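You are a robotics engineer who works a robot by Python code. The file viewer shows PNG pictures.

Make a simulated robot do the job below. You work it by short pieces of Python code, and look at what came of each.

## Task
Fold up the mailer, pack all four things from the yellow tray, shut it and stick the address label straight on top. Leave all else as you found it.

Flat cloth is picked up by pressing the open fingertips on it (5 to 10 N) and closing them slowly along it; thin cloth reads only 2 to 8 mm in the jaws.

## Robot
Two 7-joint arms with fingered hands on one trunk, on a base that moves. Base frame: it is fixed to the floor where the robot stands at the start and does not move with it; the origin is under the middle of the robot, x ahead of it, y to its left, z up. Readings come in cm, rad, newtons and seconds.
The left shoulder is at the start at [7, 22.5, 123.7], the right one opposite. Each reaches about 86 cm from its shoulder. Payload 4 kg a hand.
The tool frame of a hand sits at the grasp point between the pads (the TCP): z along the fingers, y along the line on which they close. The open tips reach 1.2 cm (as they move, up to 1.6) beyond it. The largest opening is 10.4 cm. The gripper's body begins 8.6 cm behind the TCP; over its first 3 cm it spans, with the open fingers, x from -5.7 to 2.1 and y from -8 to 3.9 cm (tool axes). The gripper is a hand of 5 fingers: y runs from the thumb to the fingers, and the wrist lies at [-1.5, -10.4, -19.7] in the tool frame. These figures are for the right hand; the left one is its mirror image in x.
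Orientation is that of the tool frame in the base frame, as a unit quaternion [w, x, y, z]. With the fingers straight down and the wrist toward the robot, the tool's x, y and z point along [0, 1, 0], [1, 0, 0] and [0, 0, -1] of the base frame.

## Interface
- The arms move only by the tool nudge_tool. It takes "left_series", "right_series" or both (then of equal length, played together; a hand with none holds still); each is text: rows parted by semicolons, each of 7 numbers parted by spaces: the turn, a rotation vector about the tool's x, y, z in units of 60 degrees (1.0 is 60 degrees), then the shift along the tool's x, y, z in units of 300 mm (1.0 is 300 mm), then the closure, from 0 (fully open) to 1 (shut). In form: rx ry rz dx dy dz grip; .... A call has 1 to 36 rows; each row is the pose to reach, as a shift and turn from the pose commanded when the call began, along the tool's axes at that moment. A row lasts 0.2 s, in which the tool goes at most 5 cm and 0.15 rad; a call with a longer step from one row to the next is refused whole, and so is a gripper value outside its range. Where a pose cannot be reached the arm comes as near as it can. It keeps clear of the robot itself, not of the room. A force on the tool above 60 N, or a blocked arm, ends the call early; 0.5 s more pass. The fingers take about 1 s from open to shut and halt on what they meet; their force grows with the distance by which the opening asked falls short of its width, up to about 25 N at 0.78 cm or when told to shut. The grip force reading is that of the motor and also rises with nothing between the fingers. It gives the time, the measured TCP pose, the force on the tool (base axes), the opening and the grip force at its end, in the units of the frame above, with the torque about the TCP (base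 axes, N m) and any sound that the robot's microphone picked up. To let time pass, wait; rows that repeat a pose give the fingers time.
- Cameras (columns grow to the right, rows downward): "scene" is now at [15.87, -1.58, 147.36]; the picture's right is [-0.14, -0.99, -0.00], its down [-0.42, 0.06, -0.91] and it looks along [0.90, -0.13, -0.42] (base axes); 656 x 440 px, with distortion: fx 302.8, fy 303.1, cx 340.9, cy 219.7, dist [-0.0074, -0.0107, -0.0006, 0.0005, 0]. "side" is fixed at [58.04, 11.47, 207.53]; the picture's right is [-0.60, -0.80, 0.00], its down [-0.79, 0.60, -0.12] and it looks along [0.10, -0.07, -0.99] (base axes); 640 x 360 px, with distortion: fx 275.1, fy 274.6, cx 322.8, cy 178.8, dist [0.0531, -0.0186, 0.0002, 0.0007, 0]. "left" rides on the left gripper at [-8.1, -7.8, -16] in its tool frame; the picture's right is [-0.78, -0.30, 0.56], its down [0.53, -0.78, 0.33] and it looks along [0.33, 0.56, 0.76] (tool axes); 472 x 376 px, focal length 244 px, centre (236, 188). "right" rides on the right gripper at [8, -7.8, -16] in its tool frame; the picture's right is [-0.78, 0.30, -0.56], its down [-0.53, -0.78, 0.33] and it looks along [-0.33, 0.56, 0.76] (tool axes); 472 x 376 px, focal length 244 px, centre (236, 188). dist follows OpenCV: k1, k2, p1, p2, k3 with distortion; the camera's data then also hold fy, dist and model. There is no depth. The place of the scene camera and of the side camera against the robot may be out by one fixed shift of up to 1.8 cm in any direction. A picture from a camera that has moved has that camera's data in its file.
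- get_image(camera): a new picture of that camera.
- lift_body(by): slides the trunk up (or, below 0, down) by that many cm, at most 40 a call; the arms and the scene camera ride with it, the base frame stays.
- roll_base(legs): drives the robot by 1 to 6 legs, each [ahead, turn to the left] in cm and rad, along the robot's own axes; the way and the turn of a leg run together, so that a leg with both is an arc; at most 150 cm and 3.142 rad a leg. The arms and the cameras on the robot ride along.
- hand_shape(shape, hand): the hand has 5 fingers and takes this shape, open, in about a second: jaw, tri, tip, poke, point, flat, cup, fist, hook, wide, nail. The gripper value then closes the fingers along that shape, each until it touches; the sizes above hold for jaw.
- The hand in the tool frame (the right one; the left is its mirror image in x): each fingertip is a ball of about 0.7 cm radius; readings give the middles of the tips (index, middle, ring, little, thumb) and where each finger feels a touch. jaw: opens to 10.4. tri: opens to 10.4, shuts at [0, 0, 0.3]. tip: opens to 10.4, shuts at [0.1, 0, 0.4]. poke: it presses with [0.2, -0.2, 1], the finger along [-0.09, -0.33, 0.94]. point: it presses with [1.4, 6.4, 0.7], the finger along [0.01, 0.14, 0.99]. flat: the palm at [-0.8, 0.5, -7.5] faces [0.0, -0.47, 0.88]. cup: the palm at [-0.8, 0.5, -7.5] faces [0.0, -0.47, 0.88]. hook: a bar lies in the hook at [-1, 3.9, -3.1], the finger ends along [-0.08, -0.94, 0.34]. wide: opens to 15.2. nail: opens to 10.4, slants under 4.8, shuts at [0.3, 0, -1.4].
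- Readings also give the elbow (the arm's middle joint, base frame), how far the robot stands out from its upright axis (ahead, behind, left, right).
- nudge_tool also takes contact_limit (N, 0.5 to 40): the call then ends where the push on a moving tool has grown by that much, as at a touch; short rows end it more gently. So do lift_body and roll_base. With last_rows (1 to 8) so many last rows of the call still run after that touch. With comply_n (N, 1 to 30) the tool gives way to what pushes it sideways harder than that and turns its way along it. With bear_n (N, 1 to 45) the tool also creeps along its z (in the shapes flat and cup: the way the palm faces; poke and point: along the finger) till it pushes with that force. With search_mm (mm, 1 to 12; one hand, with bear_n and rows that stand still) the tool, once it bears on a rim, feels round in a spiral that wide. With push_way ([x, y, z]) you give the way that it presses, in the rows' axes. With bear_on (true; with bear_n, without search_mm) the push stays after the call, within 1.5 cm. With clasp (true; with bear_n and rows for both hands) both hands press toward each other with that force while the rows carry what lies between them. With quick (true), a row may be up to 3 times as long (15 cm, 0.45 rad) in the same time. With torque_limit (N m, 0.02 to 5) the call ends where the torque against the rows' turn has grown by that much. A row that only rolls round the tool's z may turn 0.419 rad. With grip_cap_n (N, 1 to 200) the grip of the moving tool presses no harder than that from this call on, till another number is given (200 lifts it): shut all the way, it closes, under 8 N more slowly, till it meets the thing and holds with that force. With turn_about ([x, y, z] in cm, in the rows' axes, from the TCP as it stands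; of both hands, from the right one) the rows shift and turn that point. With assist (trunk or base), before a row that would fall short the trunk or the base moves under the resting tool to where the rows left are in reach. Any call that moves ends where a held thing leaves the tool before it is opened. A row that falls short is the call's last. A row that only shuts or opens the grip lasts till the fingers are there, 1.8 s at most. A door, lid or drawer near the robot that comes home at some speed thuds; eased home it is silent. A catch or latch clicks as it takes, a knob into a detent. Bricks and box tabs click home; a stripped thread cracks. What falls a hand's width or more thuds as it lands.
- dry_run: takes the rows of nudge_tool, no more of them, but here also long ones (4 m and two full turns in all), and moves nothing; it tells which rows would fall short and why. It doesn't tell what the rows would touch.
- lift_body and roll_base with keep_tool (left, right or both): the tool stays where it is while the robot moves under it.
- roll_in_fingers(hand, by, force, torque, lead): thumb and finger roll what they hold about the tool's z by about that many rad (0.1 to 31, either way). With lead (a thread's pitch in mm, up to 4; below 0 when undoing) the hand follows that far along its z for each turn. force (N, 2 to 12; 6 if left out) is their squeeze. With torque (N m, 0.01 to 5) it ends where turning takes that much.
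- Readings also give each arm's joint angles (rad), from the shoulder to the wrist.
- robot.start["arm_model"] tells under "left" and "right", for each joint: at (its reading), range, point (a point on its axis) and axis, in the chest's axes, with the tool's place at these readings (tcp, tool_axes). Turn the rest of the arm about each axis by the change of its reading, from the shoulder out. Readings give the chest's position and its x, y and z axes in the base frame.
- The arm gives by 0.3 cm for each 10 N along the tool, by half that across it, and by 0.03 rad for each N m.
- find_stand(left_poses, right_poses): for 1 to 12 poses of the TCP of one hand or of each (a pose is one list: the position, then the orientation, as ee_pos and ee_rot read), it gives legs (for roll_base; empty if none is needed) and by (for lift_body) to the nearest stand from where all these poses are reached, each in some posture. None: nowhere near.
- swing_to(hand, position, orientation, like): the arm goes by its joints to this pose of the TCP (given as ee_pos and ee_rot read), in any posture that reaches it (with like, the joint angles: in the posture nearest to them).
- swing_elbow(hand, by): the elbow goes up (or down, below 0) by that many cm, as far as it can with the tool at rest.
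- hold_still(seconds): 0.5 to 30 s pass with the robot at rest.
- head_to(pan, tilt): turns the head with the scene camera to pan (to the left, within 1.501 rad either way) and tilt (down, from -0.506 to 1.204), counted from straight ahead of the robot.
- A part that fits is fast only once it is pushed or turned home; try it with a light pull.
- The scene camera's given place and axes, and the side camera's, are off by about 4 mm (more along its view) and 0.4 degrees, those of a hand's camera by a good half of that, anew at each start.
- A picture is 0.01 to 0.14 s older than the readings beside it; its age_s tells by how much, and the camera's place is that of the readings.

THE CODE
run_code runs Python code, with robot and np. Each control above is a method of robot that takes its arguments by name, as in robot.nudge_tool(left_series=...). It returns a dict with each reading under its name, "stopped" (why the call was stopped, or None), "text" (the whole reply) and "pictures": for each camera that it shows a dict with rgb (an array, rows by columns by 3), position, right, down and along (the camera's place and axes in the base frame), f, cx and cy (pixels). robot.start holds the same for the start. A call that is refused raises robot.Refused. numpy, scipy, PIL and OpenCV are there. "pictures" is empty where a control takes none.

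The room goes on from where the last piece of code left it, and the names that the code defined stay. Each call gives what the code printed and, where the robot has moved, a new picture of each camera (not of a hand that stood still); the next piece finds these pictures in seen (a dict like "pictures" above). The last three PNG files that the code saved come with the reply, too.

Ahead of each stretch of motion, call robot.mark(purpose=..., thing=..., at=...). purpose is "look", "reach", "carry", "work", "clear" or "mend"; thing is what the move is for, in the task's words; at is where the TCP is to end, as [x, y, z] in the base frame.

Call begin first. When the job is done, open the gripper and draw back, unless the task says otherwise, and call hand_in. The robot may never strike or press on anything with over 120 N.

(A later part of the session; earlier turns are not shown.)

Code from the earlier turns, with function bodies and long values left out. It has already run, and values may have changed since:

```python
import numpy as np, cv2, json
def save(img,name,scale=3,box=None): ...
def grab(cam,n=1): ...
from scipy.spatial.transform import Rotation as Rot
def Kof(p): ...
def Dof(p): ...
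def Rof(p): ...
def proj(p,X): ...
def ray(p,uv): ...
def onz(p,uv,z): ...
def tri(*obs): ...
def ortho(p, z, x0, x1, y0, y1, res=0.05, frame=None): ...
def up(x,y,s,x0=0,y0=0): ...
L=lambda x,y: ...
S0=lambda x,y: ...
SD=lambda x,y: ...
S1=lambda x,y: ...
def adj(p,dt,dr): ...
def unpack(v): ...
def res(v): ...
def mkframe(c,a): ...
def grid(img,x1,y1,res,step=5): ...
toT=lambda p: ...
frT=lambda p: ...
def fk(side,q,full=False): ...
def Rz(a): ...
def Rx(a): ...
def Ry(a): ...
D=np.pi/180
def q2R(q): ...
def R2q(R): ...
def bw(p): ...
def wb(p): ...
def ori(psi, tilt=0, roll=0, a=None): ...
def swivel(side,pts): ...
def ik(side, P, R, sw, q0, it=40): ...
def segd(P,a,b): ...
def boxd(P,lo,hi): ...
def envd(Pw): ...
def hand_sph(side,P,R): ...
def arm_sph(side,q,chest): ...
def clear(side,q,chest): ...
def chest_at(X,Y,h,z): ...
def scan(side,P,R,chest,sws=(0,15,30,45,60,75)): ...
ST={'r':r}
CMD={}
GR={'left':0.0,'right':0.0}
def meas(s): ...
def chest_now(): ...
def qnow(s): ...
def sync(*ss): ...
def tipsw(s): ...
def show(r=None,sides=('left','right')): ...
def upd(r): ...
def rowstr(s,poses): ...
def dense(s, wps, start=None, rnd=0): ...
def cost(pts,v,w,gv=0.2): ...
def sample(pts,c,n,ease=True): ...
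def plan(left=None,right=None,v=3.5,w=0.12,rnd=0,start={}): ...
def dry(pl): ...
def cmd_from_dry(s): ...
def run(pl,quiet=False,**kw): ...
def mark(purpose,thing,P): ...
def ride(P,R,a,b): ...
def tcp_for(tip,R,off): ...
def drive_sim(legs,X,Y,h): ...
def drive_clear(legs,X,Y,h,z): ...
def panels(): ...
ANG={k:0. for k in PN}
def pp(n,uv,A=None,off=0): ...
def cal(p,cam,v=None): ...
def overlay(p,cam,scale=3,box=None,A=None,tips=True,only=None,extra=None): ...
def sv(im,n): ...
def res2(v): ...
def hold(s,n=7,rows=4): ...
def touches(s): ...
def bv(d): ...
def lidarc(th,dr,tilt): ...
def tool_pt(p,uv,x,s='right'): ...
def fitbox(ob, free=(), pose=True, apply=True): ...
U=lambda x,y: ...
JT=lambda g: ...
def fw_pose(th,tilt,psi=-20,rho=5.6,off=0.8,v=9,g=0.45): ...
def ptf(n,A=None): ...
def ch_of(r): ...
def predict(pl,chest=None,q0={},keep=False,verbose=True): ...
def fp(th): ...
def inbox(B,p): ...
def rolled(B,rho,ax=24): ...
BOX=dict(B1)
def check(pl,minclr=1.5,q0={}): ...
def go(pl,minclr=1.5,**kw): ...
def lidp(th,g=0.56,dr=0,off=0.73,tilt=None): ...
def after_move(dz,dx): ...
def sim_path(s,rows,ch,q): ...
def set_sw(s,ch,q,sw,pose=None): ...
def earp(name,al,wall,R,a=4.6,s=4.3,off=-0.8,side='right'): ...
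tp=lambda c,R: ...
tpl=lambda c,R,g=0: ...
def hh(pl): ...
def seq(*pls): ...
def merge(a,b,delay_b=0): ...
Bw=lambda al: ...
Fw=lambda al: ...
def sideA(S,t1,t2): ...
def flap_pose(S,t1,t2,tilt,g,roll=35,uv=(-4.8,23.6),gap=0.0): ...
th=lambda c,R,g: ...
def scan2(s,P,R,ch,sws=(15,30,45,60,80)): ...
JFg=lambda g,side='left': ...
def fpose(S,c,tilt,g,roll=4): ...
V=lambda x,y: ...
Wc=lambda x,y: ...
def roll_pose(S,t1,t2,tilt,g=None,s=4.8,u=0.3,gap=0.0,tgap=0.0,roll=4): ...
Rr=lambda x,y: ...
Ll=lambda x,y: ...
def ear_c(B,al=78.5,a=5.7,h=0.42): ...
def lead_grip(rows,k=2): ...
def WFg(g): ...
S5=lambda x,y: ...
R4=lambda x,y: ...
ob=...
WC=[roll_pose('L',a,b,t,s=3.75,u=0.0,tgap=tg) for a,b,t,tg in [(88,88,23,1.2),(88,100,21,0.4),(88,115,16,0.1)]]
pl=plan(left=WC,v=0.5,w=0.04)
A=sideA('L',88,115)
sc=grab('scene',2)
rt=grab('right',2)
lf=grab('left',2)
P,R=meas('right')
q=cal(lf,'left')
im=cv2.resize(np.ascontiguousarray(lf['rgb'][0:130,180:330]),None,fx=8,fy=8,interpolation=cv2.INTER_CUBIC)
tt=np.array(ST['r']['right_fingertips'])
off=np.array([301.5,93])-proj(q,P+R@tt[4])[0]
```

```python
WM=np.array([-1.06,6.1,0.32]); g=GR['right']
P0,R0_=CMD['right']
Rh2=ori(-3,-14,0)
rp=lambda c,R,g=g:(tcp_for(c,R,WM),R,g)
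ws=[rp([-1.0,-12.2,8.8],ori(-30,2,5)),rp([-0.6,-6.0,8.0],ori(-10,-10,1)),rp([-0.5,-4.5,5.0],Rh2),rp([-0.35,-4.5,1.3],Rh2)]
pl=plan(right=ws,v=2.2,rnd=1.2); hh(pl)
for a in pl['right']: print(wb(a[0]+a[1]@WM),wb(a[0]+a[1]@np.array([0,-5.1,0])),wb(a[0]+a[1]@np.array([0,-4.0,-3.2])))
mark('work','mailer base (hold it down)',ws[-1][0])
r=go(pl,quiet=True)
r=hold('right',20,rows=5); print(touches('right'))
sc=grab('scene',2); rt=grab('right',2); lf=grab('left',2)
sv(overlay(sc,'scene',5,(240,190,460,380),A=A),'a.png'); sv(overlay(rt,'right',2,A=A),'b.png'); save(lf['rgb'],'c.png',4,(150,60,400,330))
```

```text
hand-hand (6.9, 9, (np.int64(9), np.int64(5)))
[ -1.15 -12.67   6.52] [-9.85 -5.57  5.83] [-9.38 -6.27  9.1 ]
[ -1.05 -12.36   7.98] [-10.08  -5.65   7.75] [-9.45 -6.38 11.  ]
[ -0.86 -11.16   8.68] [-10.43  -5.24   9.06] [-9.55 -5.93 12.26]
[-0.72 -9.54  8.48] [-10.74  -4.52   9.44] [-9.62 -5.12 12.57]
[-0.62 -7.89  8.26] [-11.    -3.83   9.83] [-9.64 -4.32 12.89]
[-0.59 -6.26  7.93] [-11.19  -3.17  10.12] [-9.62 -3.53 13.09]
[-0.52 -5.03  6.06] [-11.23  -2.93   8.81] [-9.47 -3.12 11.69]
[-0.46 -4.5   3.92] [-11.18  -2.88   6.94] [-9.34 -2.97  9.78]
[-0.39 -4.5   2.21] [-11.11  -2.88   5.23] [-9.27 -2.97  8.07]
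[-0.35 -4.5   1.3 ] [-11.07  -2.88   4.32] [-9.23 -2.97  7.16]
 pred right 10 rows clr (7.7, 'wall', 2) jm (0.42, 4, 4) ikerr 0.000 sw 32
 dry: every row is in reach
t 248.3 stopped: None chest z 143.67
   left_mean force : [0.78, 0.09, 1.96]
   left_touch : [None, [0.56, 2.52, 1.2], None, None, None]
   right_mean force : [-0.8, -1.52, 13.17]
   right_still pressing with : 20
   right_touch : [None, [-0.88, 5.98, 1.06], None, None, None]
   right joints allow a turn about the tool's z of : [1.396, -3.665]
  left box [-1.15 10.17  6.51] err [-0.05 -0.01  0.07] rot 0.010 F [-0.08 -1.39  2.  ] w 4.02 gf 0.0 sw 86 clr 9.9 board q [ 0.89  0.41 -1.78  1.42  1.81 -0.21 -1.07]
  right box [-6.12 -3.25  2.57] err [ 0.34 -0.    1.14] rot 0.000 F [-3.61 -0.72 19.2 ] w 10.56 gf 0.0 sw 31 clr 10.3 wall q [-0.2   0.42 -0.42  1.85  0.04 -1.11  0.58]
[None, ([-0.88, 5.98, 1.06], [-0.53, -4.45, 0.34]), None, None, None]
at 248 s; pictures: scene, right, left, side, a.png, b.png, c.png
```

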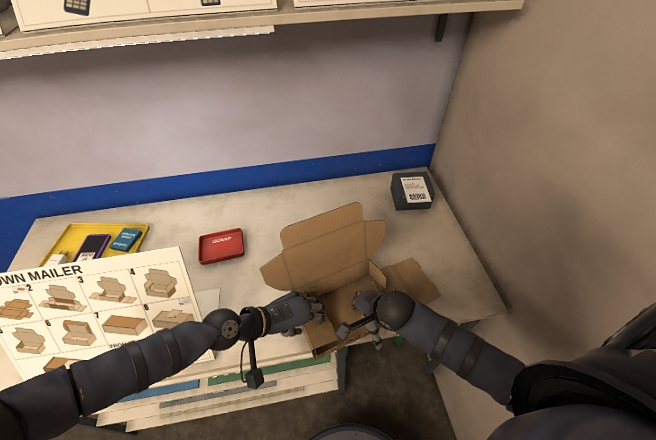

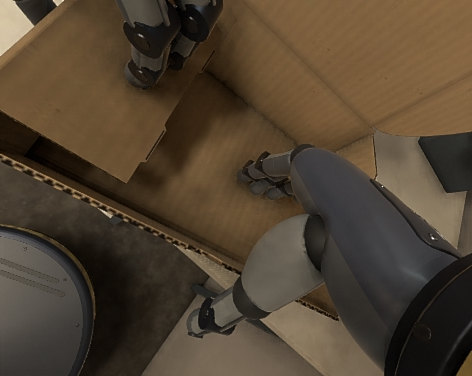

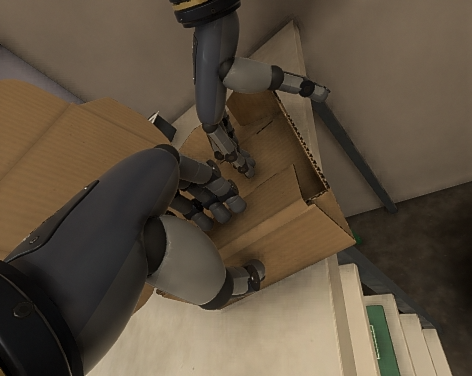

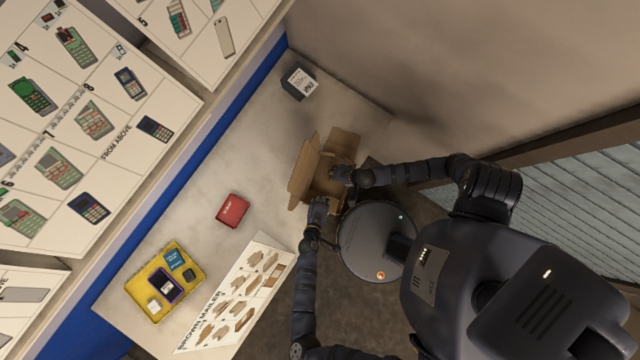

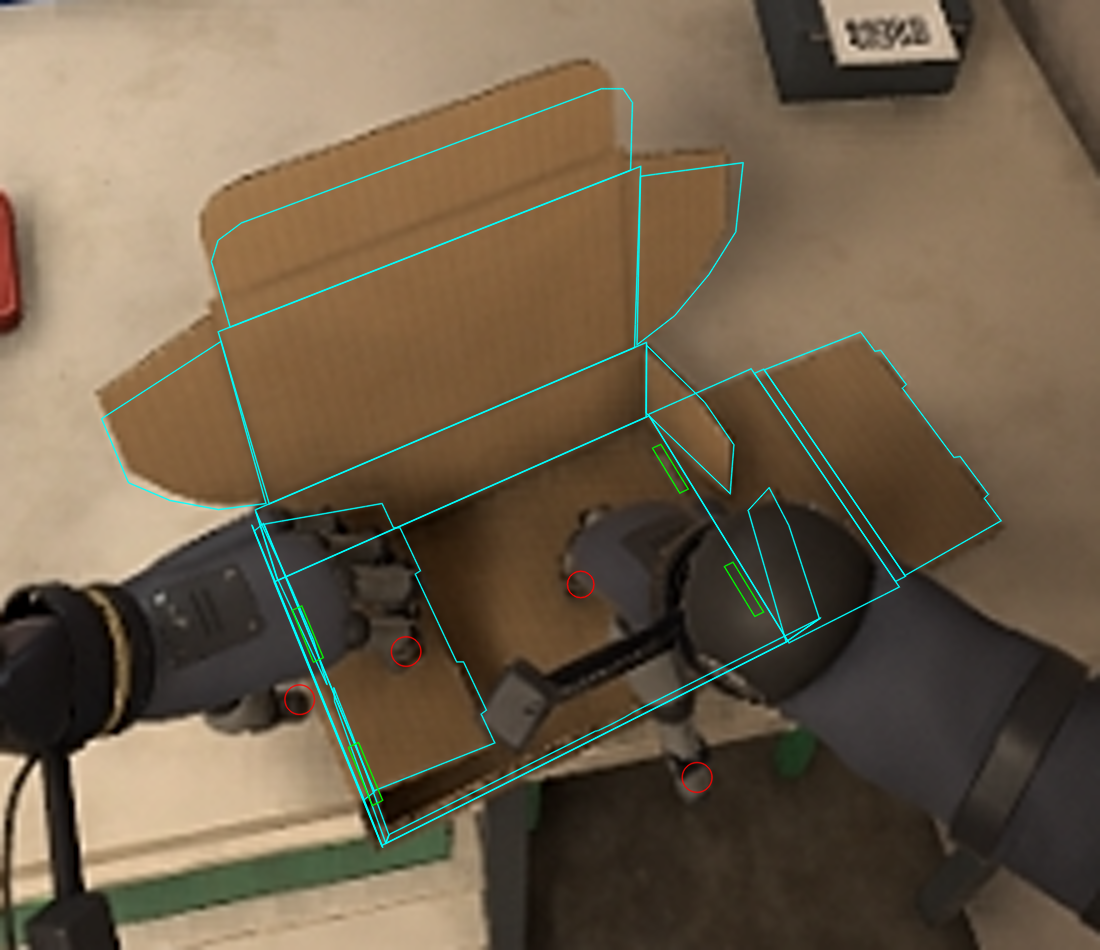

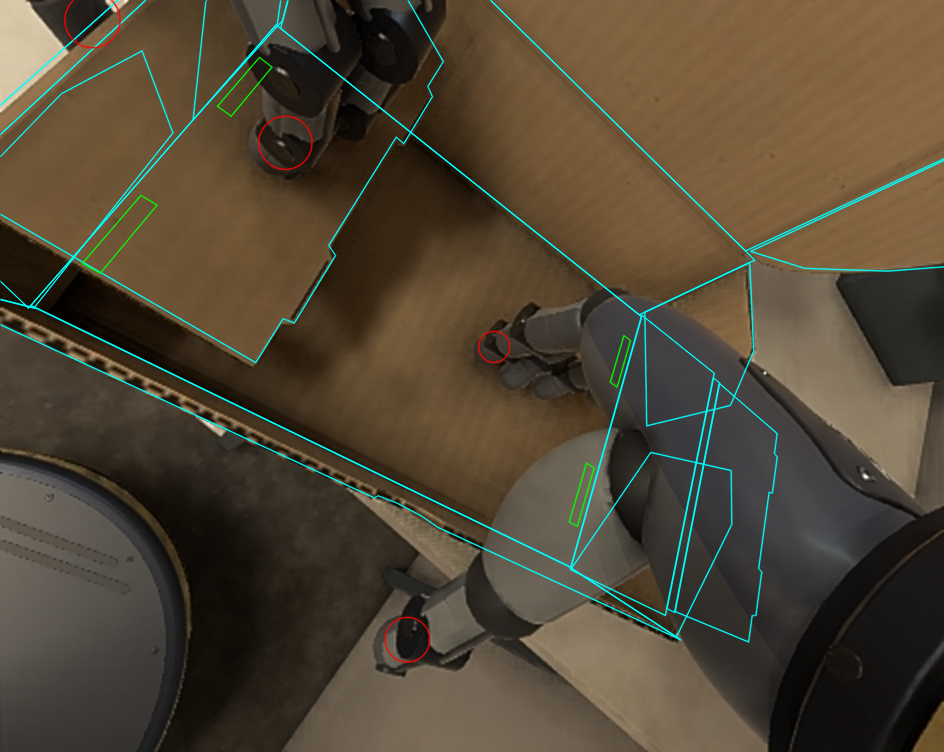

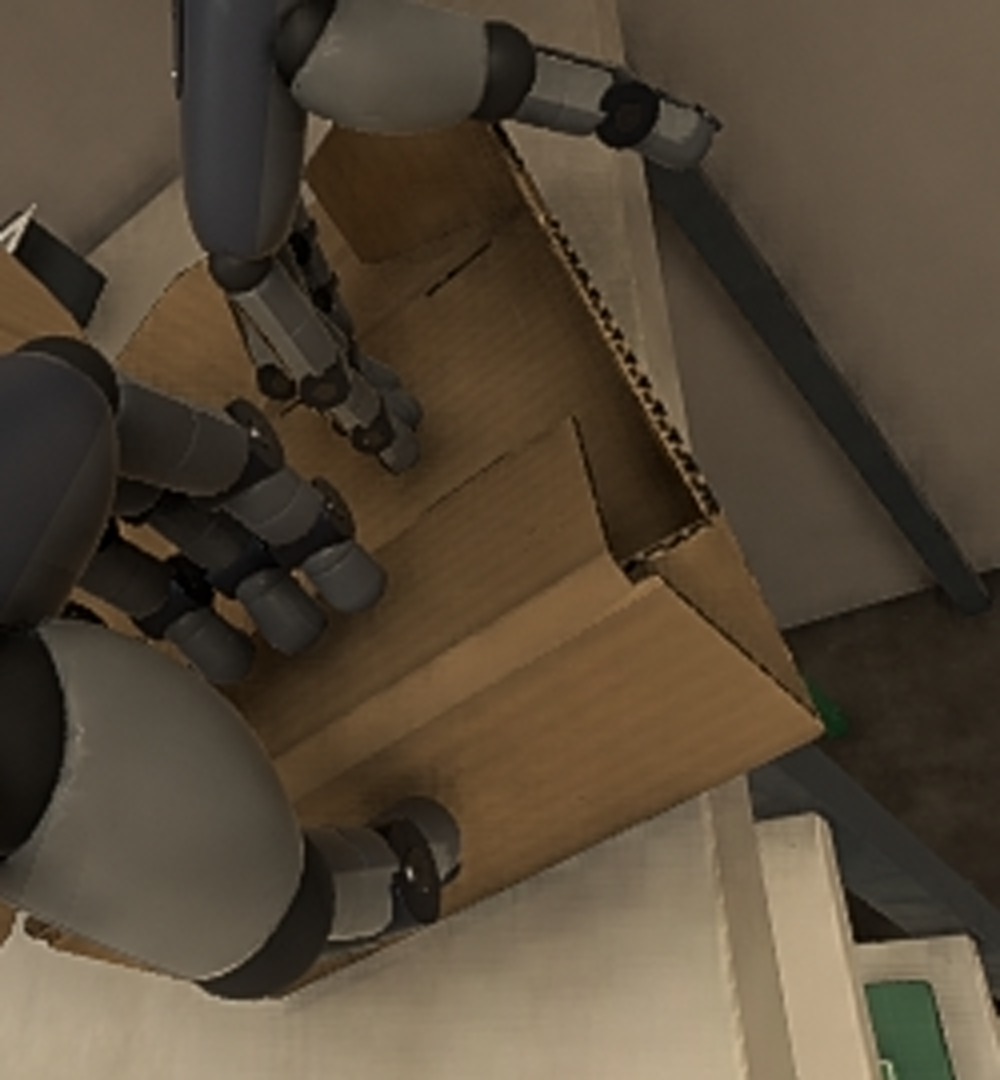

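```python
print(ST['r']['left_fingertips']); print(wb(tipsw('left')))
WC=[roll_pose('L',a,b,t,s=3.9,u=0.0,tgap=tg) for a,b,t,tg in [(88,128,11,0.1),(89,142,5,0.05),(90,156,1,0.0),(90,168,0,0.0)]]
for w in WC: print(wb(w[0]+w[1]@JFg(w[2])),wb(w[0]+w[1]@JT(w[2])),round(w[2],2))
pl=plan(left=WC,v=0.45,w=0.04); hh(pl)
mark('work','mailer left inner wall',WC[-1][0])
r=go(pl,contact_limit=14); print(touches('left')); print(wb(tipsw('left'))); print([l for l in r['text'].split('\n') if 'sound' in l or 'click' in l or 'hear' in l])
A=sideA('L',90,168)
sc=grab('scene',2); rt=grab('right',2); lf=grab('left',2)
sv(overlay(sc,'scene',5,(240,190,460,380),A=A),'a.png'); save(rt['rgb'],'b.png',4,(0,0,280,220)); save(lf['rgb'],'c.png',4,(150,60,400,330))
```

```text
[[-0.62, 2.81, 0.4], [1.16, 2.74, 0.44], [2.76, 2.7, -0.03], [4.26, 2.87, -1.24], [0.03, -2.71, 0.34]]
[[-1.72  7.34  6.87]
 [ 0.06  7.45  6.93]
 [ 1.62  7.66  7.48]
 [ 3.03  7.87  8.79]
 [-1.11 12.68  5.43]]
[0.   7.54 5.71] [-1.06 12.58  4.81] 0.65
[0.   7.93 4.74] [-1.06 12.43  4.43] 0.71
[0.   8.55 3.95] [-1.06 12.3   3.96] 0.78
[0.   9.26 3.47] [-1.06 12.3   3.55] 0.85
 hand-hand (6.7, 2, (np.int64(9), np.int64(5)))
 pred left 10 rows clr (9.8, 'board', 0) jm (0.44, 3, 4) ikerr 0.000 sw 99
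 dry: every row is in reach
t 250.5 stopped: stopped in row 8 (left hand): the force on the tool changed by as much as was asked; the commanded pose now lies on the row's line, as far along as the tool got chest z 143.97
   left_touch : [[-0.62, 1.94, 0.78], [0.66, 2.23, 1.22], None, None, [-0.03, -1.67, 0.34]]
   right_still pressing with : 20
   right_touch : [None, [-0.78, 6.26, 1.05], None, None, None]
   left joints allow a turn about the tool's z of : [0.0, 0.0]
   stopped in row 8 (left hand) : the force on the tool changed by as much as was asked; the commanded pose now lies on the row's line, as far along as the tool got
  left box [-1.22  9.9   5.44] err [-0.13 -0.03  0.09] rot 0.000 F [-0.78 -1.16  3.4 ] w 3.41 gf 5.4 sw 127 clr 12.0 board q [ 1.32  0.07 -2.48  1.41  2.    0.11 -0.66]
  right box [-6.41 -3.27  2.71] err [ 0.05 -0.03  1.28] rot 0.005 F [-6.96 -0.16 20.1 ] w 10.78 gf 0.0 sw 31 clr 10.4 wall q [-0.21  0.42 -0.42  1.85  0.04 -1.11  0.58]
[([-0.62, 1.94, 0.78], [-1.8, 7.9, 4.78]), ([0.66, 2.23, 1.22], [-0.49, 7.57, 4.46]), None, None, ([-0.03, -1.67, 0.34], [-1.23, 11.53, 4.96])]
[[-1.83  7.44  5.22]
 [-0.08  7.39  5.32]
 [ 1.53  7.85  5.81]
 [ 3.01  7.94  7.07]
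 [-1.23 12.17  4.92]]
[]
at 250 s; pictures: scene, left, side, a.png, b.png, c.png
```

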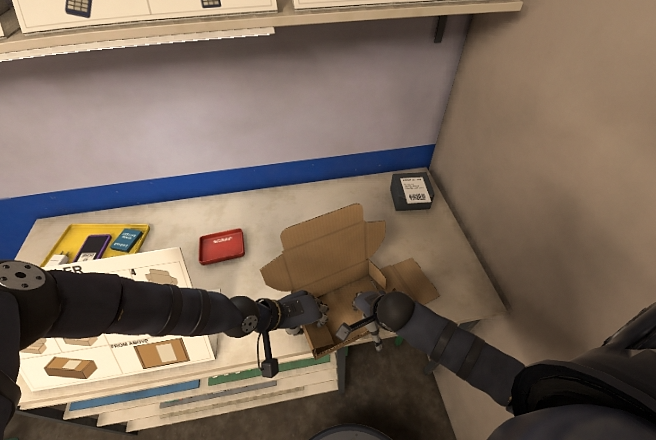

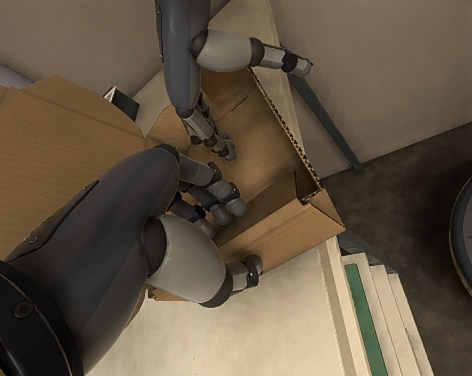

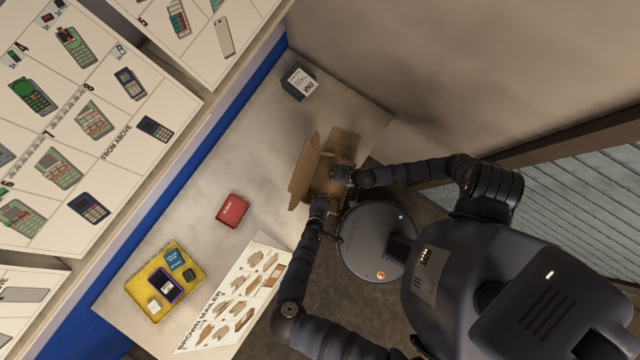

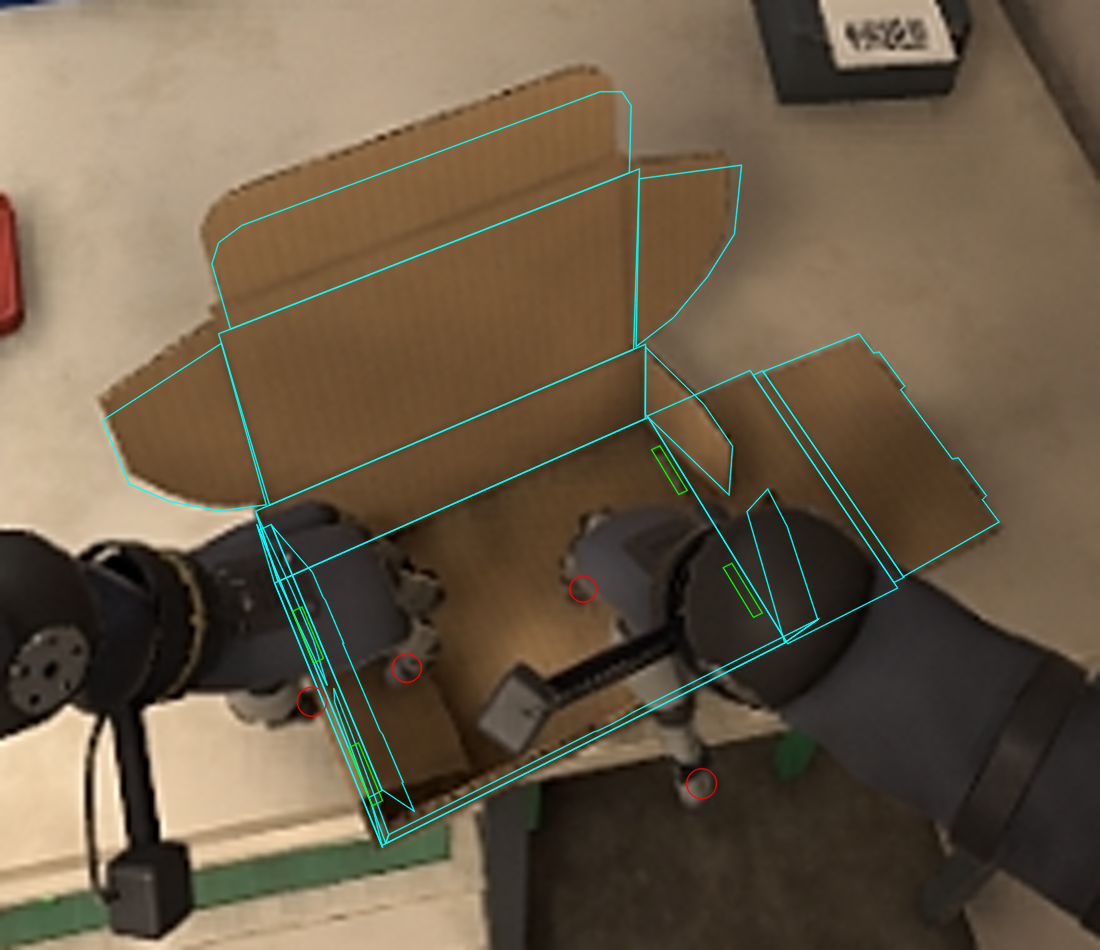

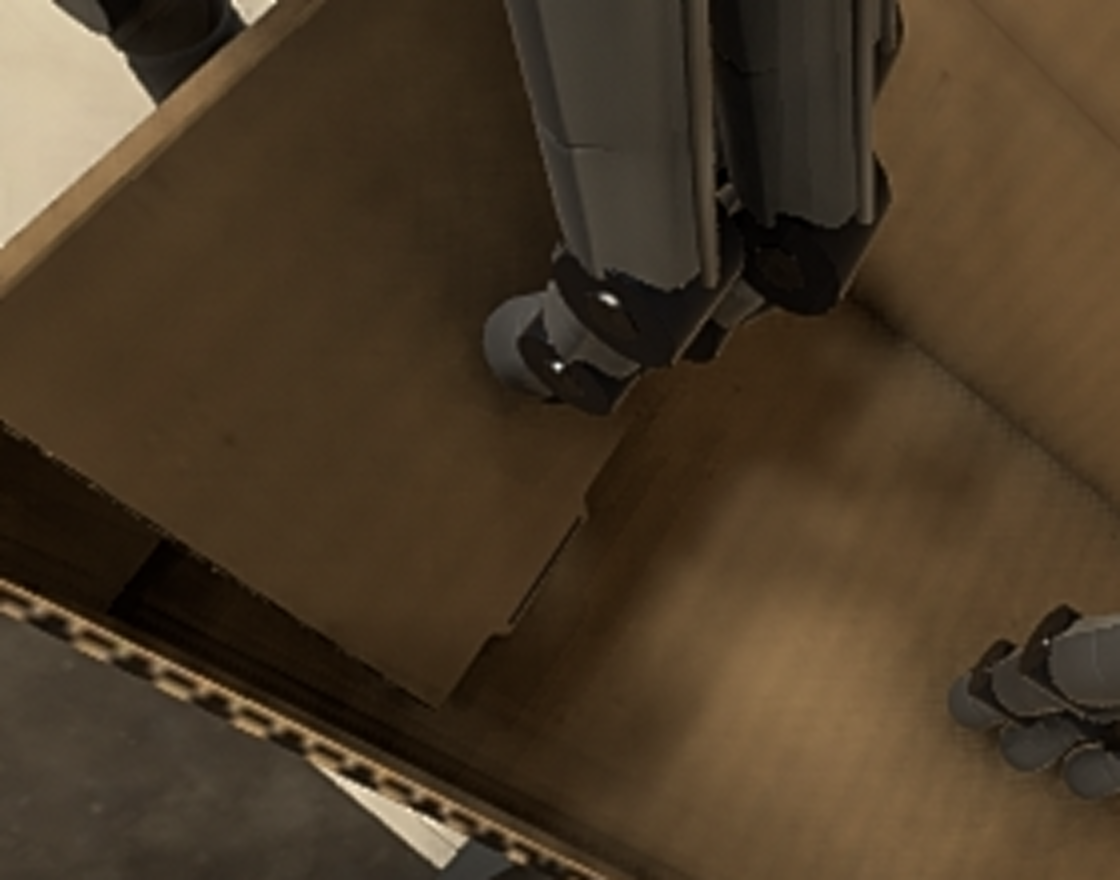

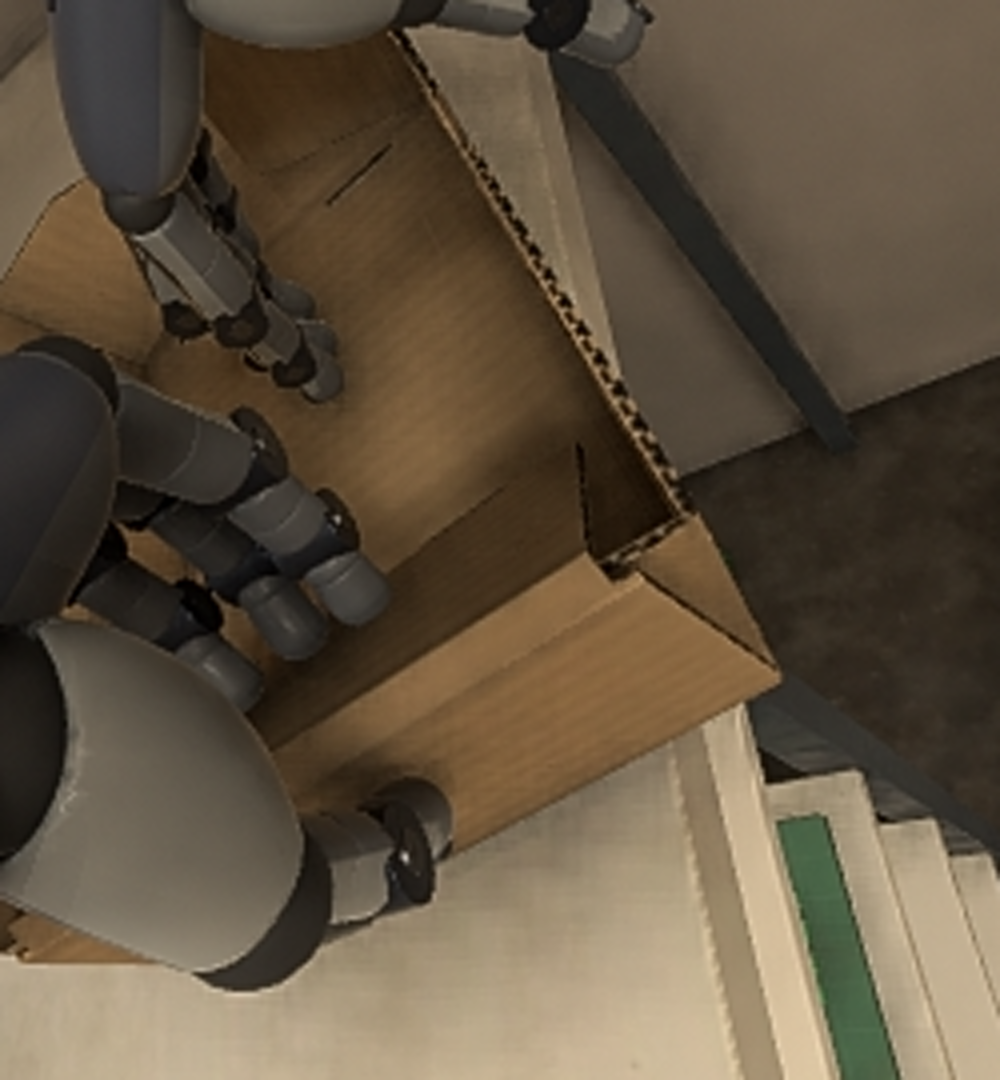

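```python
CMD['left']=cmd_from_dry('left'); GR['left']=0.72
print(wb(CMD['left'][0]), Rot.from_matrix(CMD['left'][1].T@ori(-90,0,4)).as_rotvec()/D)
Rl=ori(-90,0,4)
ws=[(bw([-1.0,10.3,4.9]),Rl,0.8),(bw([-1.0,10.75,4.3]),Rl,0.88)]
CMD_S=CMD['left']
pl=plan(left=ws,v=0.3,w=0.02); pl['left']=lead_grip(pl['left'],2)
mark('work','mailer left inner wall',ws[-1][0])
def snd(r): print('   sound:',[l for l in r['text'].split('\n') if any(k in l.lower() for k in('sound','click','hear','microph','thud','crack'))])
dry(pl)
r=run(pl); print(touches('left')); print(wb(tipsw('left'))); snd(r)
A=sideA('L',90,165)
sc=grab('scene',2); rt=grab('right',2); lf=grab('left',2)
save(rt['rgb'],'b.png',4,(0,0,280,220)); save(lf['rgb'],'c.png',4,(150,60,400,330))
```

```text
[-1.1   9.93  5.35] [4.78 0.06 0.16]
 dry: every row is in reach
t 252.8 stopped: None chest z 143.89
   left_touch : [[-0.77, 2.07, 0.94], [0.69, 2.27, 1.12], [3.08, 1.76, 0.65], None, [-0.07, -1.5, 0.21]]
   right_still pressing with : 20
   right_touch : [None, [-0.79, 6.45, 1.02], None, None, None]
   left joints allow a turn about the tool's z of : [1.571, 0.0]
  left box [-1.28 10.16  5.3 ] err [-0.28 -0.63  1.04] rot 0.000 F [-3.31 -6.21 17.8 ] w 3.38 gf 5.4 sw 134 clr 12.9 board q [ 1.38 -0.01 -2.56  1.41  2.25  0.12 -0.8 ]
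  right box [-6.47 -3.26  2.49] err [-0.01 -0.01  1.06] rot 0.005 F [-7.38 -0.6  19.  ] w 10.85 gf 0.0 sw 30 clr 10.3 wall q [-0.21  0.42 -0.42  1.85  0.04 -1.11  0.58]
[([-0.77, 2.07, 0.94], [-1.98, 8.08, 4.33]), ([0.69, 2.27, 1.12], [-0.51, 7.87, 4.27]), ([3.08, 1.76, 0.65], [1.84, 8.38, 4.93]), None, ([-0.07, -1.5, 0.21], [-1.32, 11.66, 5.06])]
[[-1.84  7.84  4.89]
 [-0.11  7.7   5.07]
 [ 1.46  8.23  5.57]
 [ 2.93  8.09  6.85]
 [-1.35 12.44  5.11]]
   sound: []
at 253 s; pictures: scene, left, side, b.png, c.png
```

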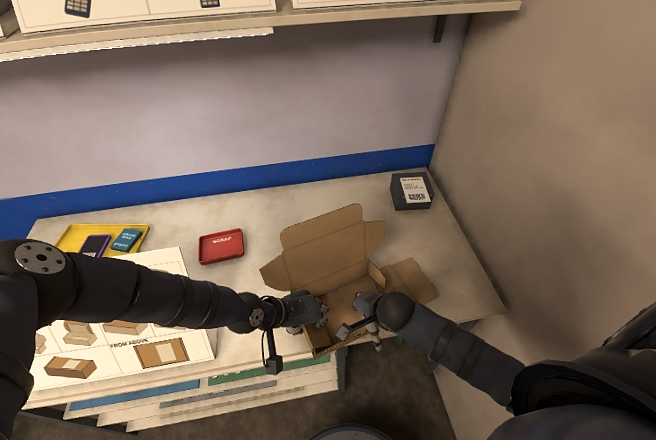

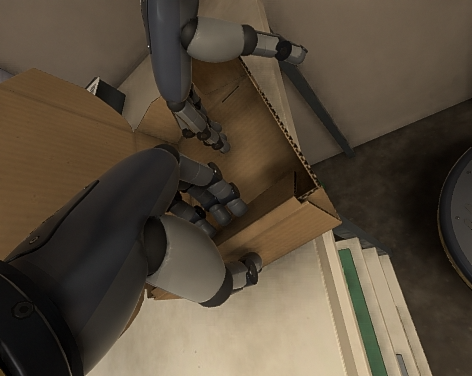

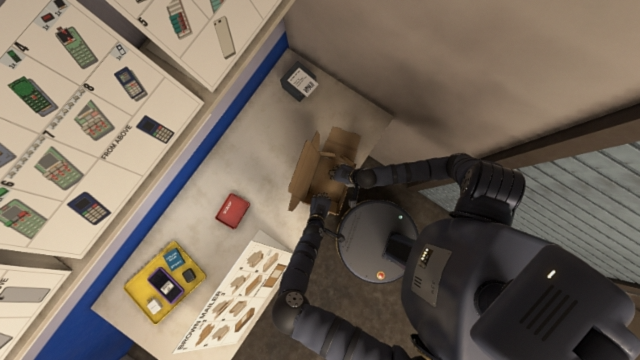

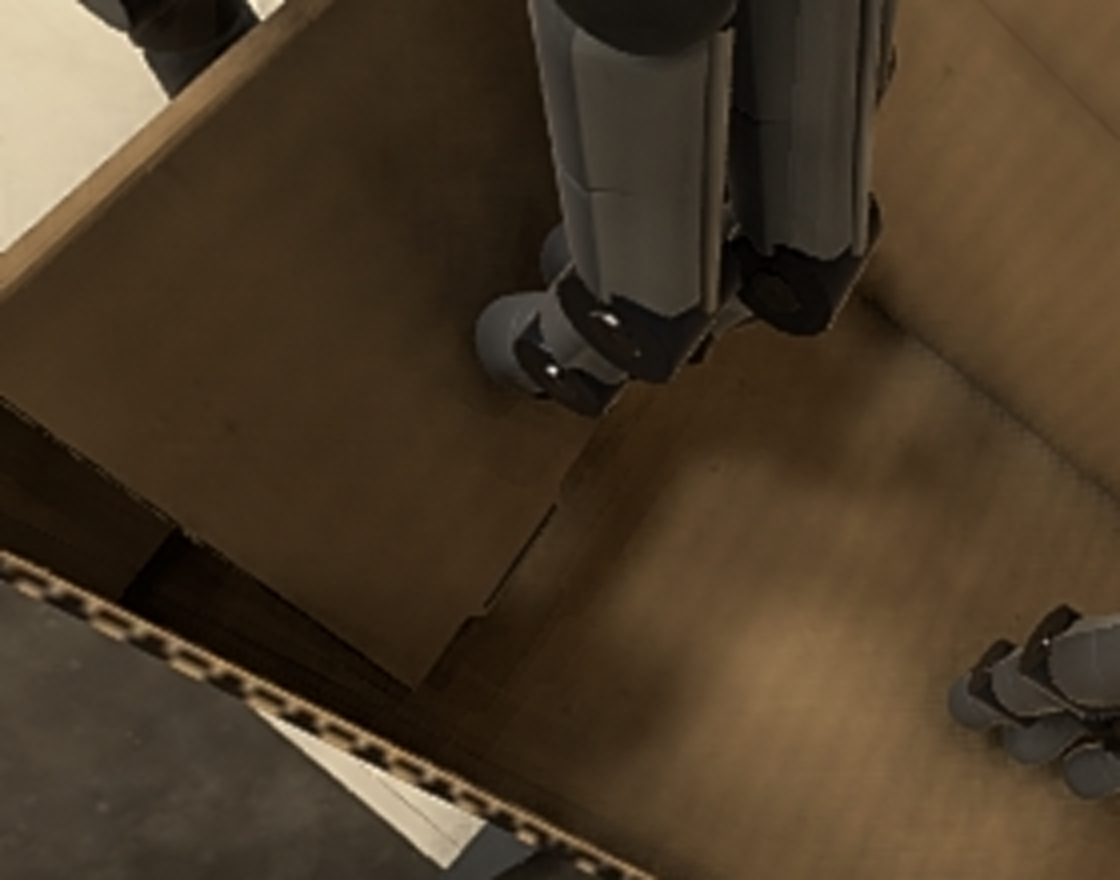

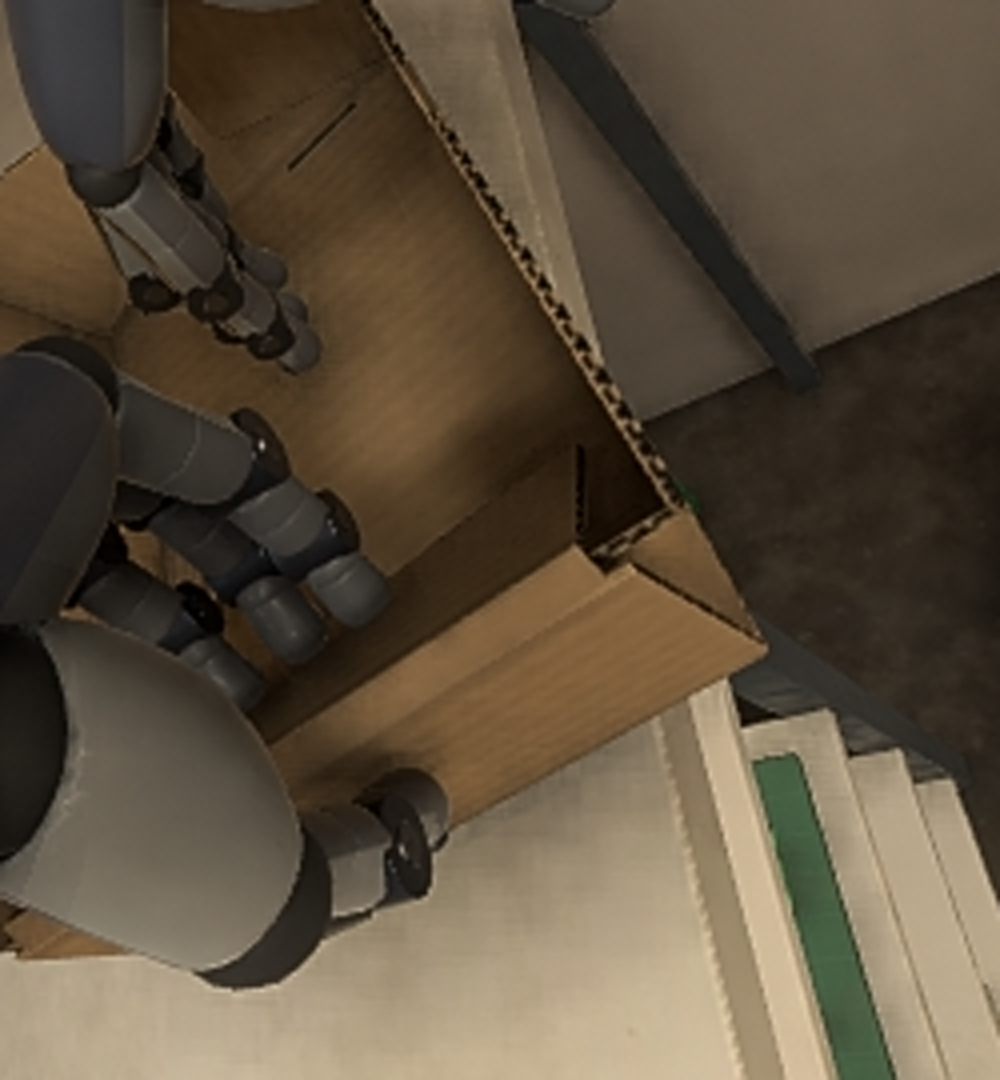

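```python
save(lf['rgb'],'c.png',12,(275,160,355,235))
def onplane_u(q,px,u):
    d=ray(q,px)[0]@Rz(BOX['a']); o=wb(q['position']); return o+d*(u-o[0])/d[0]
q=cal(lf,'left'); L4=lambda x,y:up(x,y,4,150,60)
for nm,px,u in [('base corner',(766,649),-7.5),('oL top',(630,563),-7.5),('strip out',(605,573),-7.15),('strip in',(577,545),-7.15),('tip',(580,447),-6.8),('F top',(688,510),-8.6)]:
    print(nm,onplane_u(q,L4(*px),u))
print(wb(q['position']))
sv(overlay(rt,'right',2,A=sideA('L',90,138)),'b.png')
sv(overlay(sc,'scene',5,(240,190,460,380),A=sideA('L',90,138)),'a.png')
```

```text
base corner [-7.5  12.57  3.1 ]
oL top [-7.5  12.52  8.58]
strip out [-7.15 12.44  8.57]
strip in [-7.15 12.16  9.11]
tip [-6.8   7.97  4.4 ]
F top [-8.6  12.81  9.53]
[-10.16  18.02  20.06]
at 253 s; pictures: c.png, b.png, a.png
```

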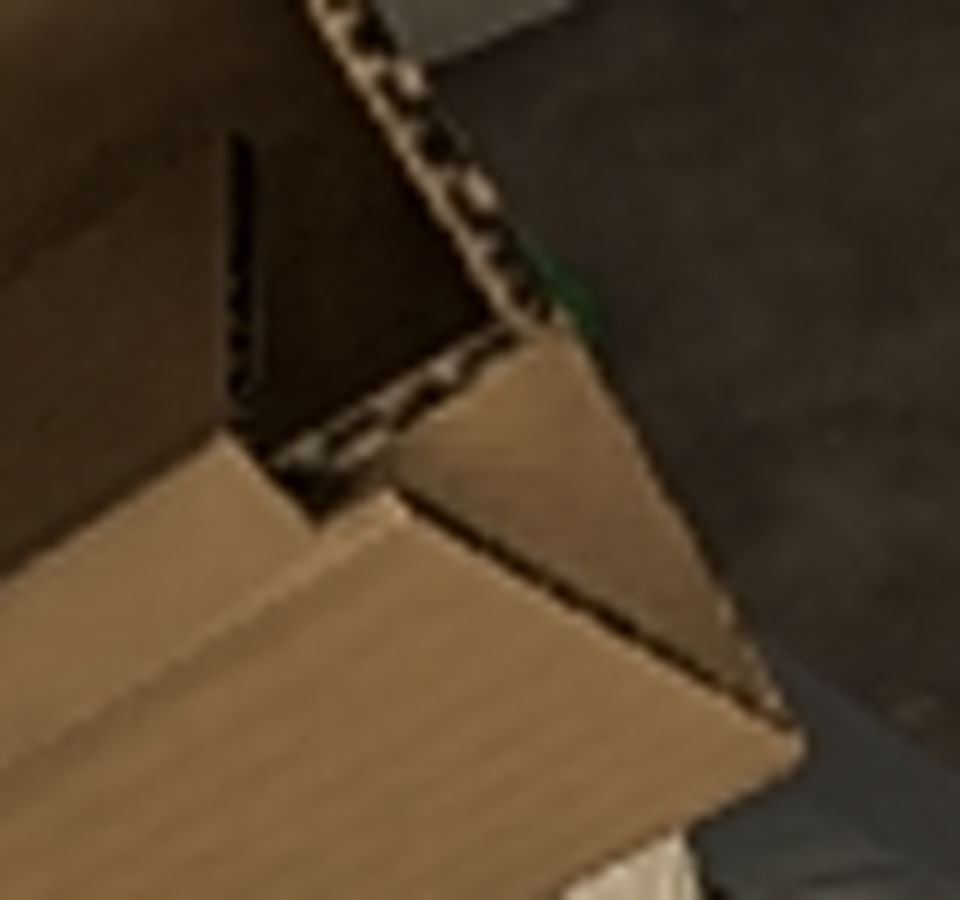

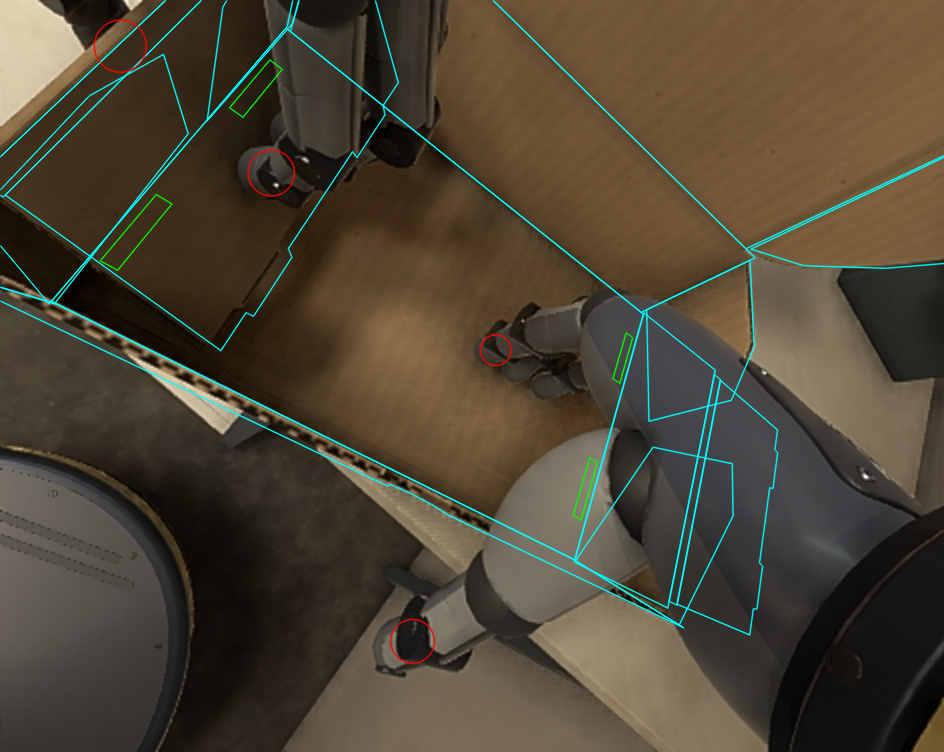

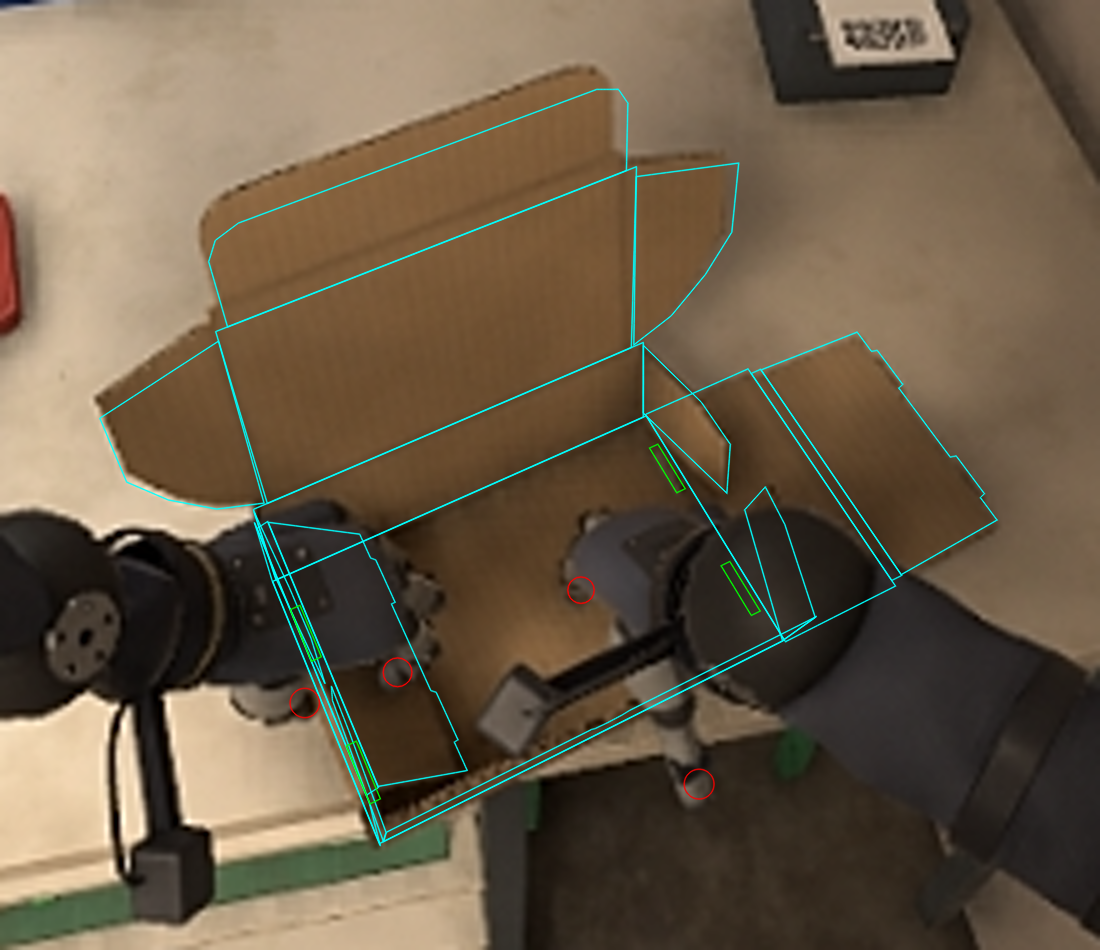

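```python
r=upd(robot.hold_still(seconds=1.5)); show(r); print(r['left_wrist_torque'], np.array(r['left_wrist_torque'])@Rz(BOX['a'])); print(touches('left')); print(r['text'])
```

```text
t 254.3 stopped: None chest z 143.87
   left_mean force : [1.28, -6.53, 18.57]
   left_touch : [[-0.77, 2.1, 0.93], [0.73, 2.31, 1.1], [2.96, 1.74, 0.74], None, [0.04, -1.48, 0.1]]
   right_mean force : [-5.45, -4.52, 19.29]
   right_still pressing with : 20
   right_touch : [None, [-0.71, 6.46, 1.0], None, None, None]
  left box [-1.27 10.18  5.27] err [-0.28 -0.61  1.01] rot 0.004 F [-3.12 -7.18 18.1 ] w 3.38 gf 5.1 sw 134 clr 12.9 board q [ 1.38 -0.01 -2.56  1.41  2.25  0.12 -0.8 ]
  right box [-6.42 -3.28  2.49] err [ 0.03 -0.03  1.06] rot 0.005 F [-6.94 -1.02 18.6 ] w 10.85 gf 0.0 sw 30 clr 10.3 wall q [-0.21  0.42 -0.42  1.85  0.04 -1.11  0.58]
[-0.3, -0.28, -0.11] [-0.41 -0.07 -0.11]
[([-0.77, 2.1, 0.93], [-1.98, 8.07, 4.31]), ([0.73, 2.31, 1.1], [-0.48, 7.85, 4.27]), ([2.96, 1.74, 0.74], [1.72, 8.41, 4.8]), None, ([0.04, -1.48, 0.1], [-1.21, 11.66, 5.15])]
clock: 254.3
left_ee_pos: [60.22, 10.85, 90.27]
left_ee_rot: [-0.005, 0.957, 0.286, 0.042]
left_contact_force: [1.4, -7.7, 18.1]
left_mean force: [1.28, -6.53, 18.57]
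left_wrist_torque: [-0.3, -0.28, -0.11]
left_grip_width: 3.38
left_gripper_force: 5.1
left_shape: jaw
left_fingertips: [[-0.61, 2.42, 0.46], [1.15, 2.45, 0.36], [2.76, 1.92, -0.02], [4.33, 2.07, -1.17], [-0.02, -2.2, 0.21]]
left_touch: [[-0.77, 2.1, 0.93], [0.73, 2.31, 1.1], [2.96, 1.74, 0.74], -, [0.04, -1.48, 0.1]]
left_joint angles: [1.375, -0.01, -2.562, 1.41, 2.248, 0.122, -0.801]
left_elbow: [44.19, 32.92, 135.92]
right_ee_pos: [63.42, -3.2, 87.49]
right_ee_rot: [-0.049, 0.493, 0.864, -0.09]
right_contact_force: [-5.2, -4.7, 18.6]
right_mean force: [-5.45, -4.52, 19.29]
right_still pressing with: 20
right_wrist_torque: [0.36, -0.93, -0.12]
right_grip_width: 10.85
right_gripper_force: 0.0
right_shape: wide
right_fingertips: [[0.6, 5.97, 0.23], [-1.07, 6.09, 0.26], [-2.66, 6.09, -0.05], [-4.47, 5.86, -1.98], [-0.02, -6.19, 0.05]]
right_touch: [-, [-0.71, 6.46, 1.0], -, -, -]
right_joint angles: [-0.206, 0.417, -0.421, 1.848, 0.044, -1.11, 0.581]
right_elbow: [42.96, -33.61, 113.73]
trunk travel left (down, up): [-93.3, 0.7]
robot x, y, heading: [22.67, -5.41, 0.554]
stands out: [46.3, 27.0, 30.8, 42.5]
chest position: [22.09, -5.61, 143.87]
chest axes: [[0.8477, 0.5305, 0.0044], [-0.5305, 0.8477, 0.0001], [-0.0037, -0.0024, 1.0]]
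head pan, tilt: [-0.421, 0.878]
at 254 s; pictures: scene, side
```

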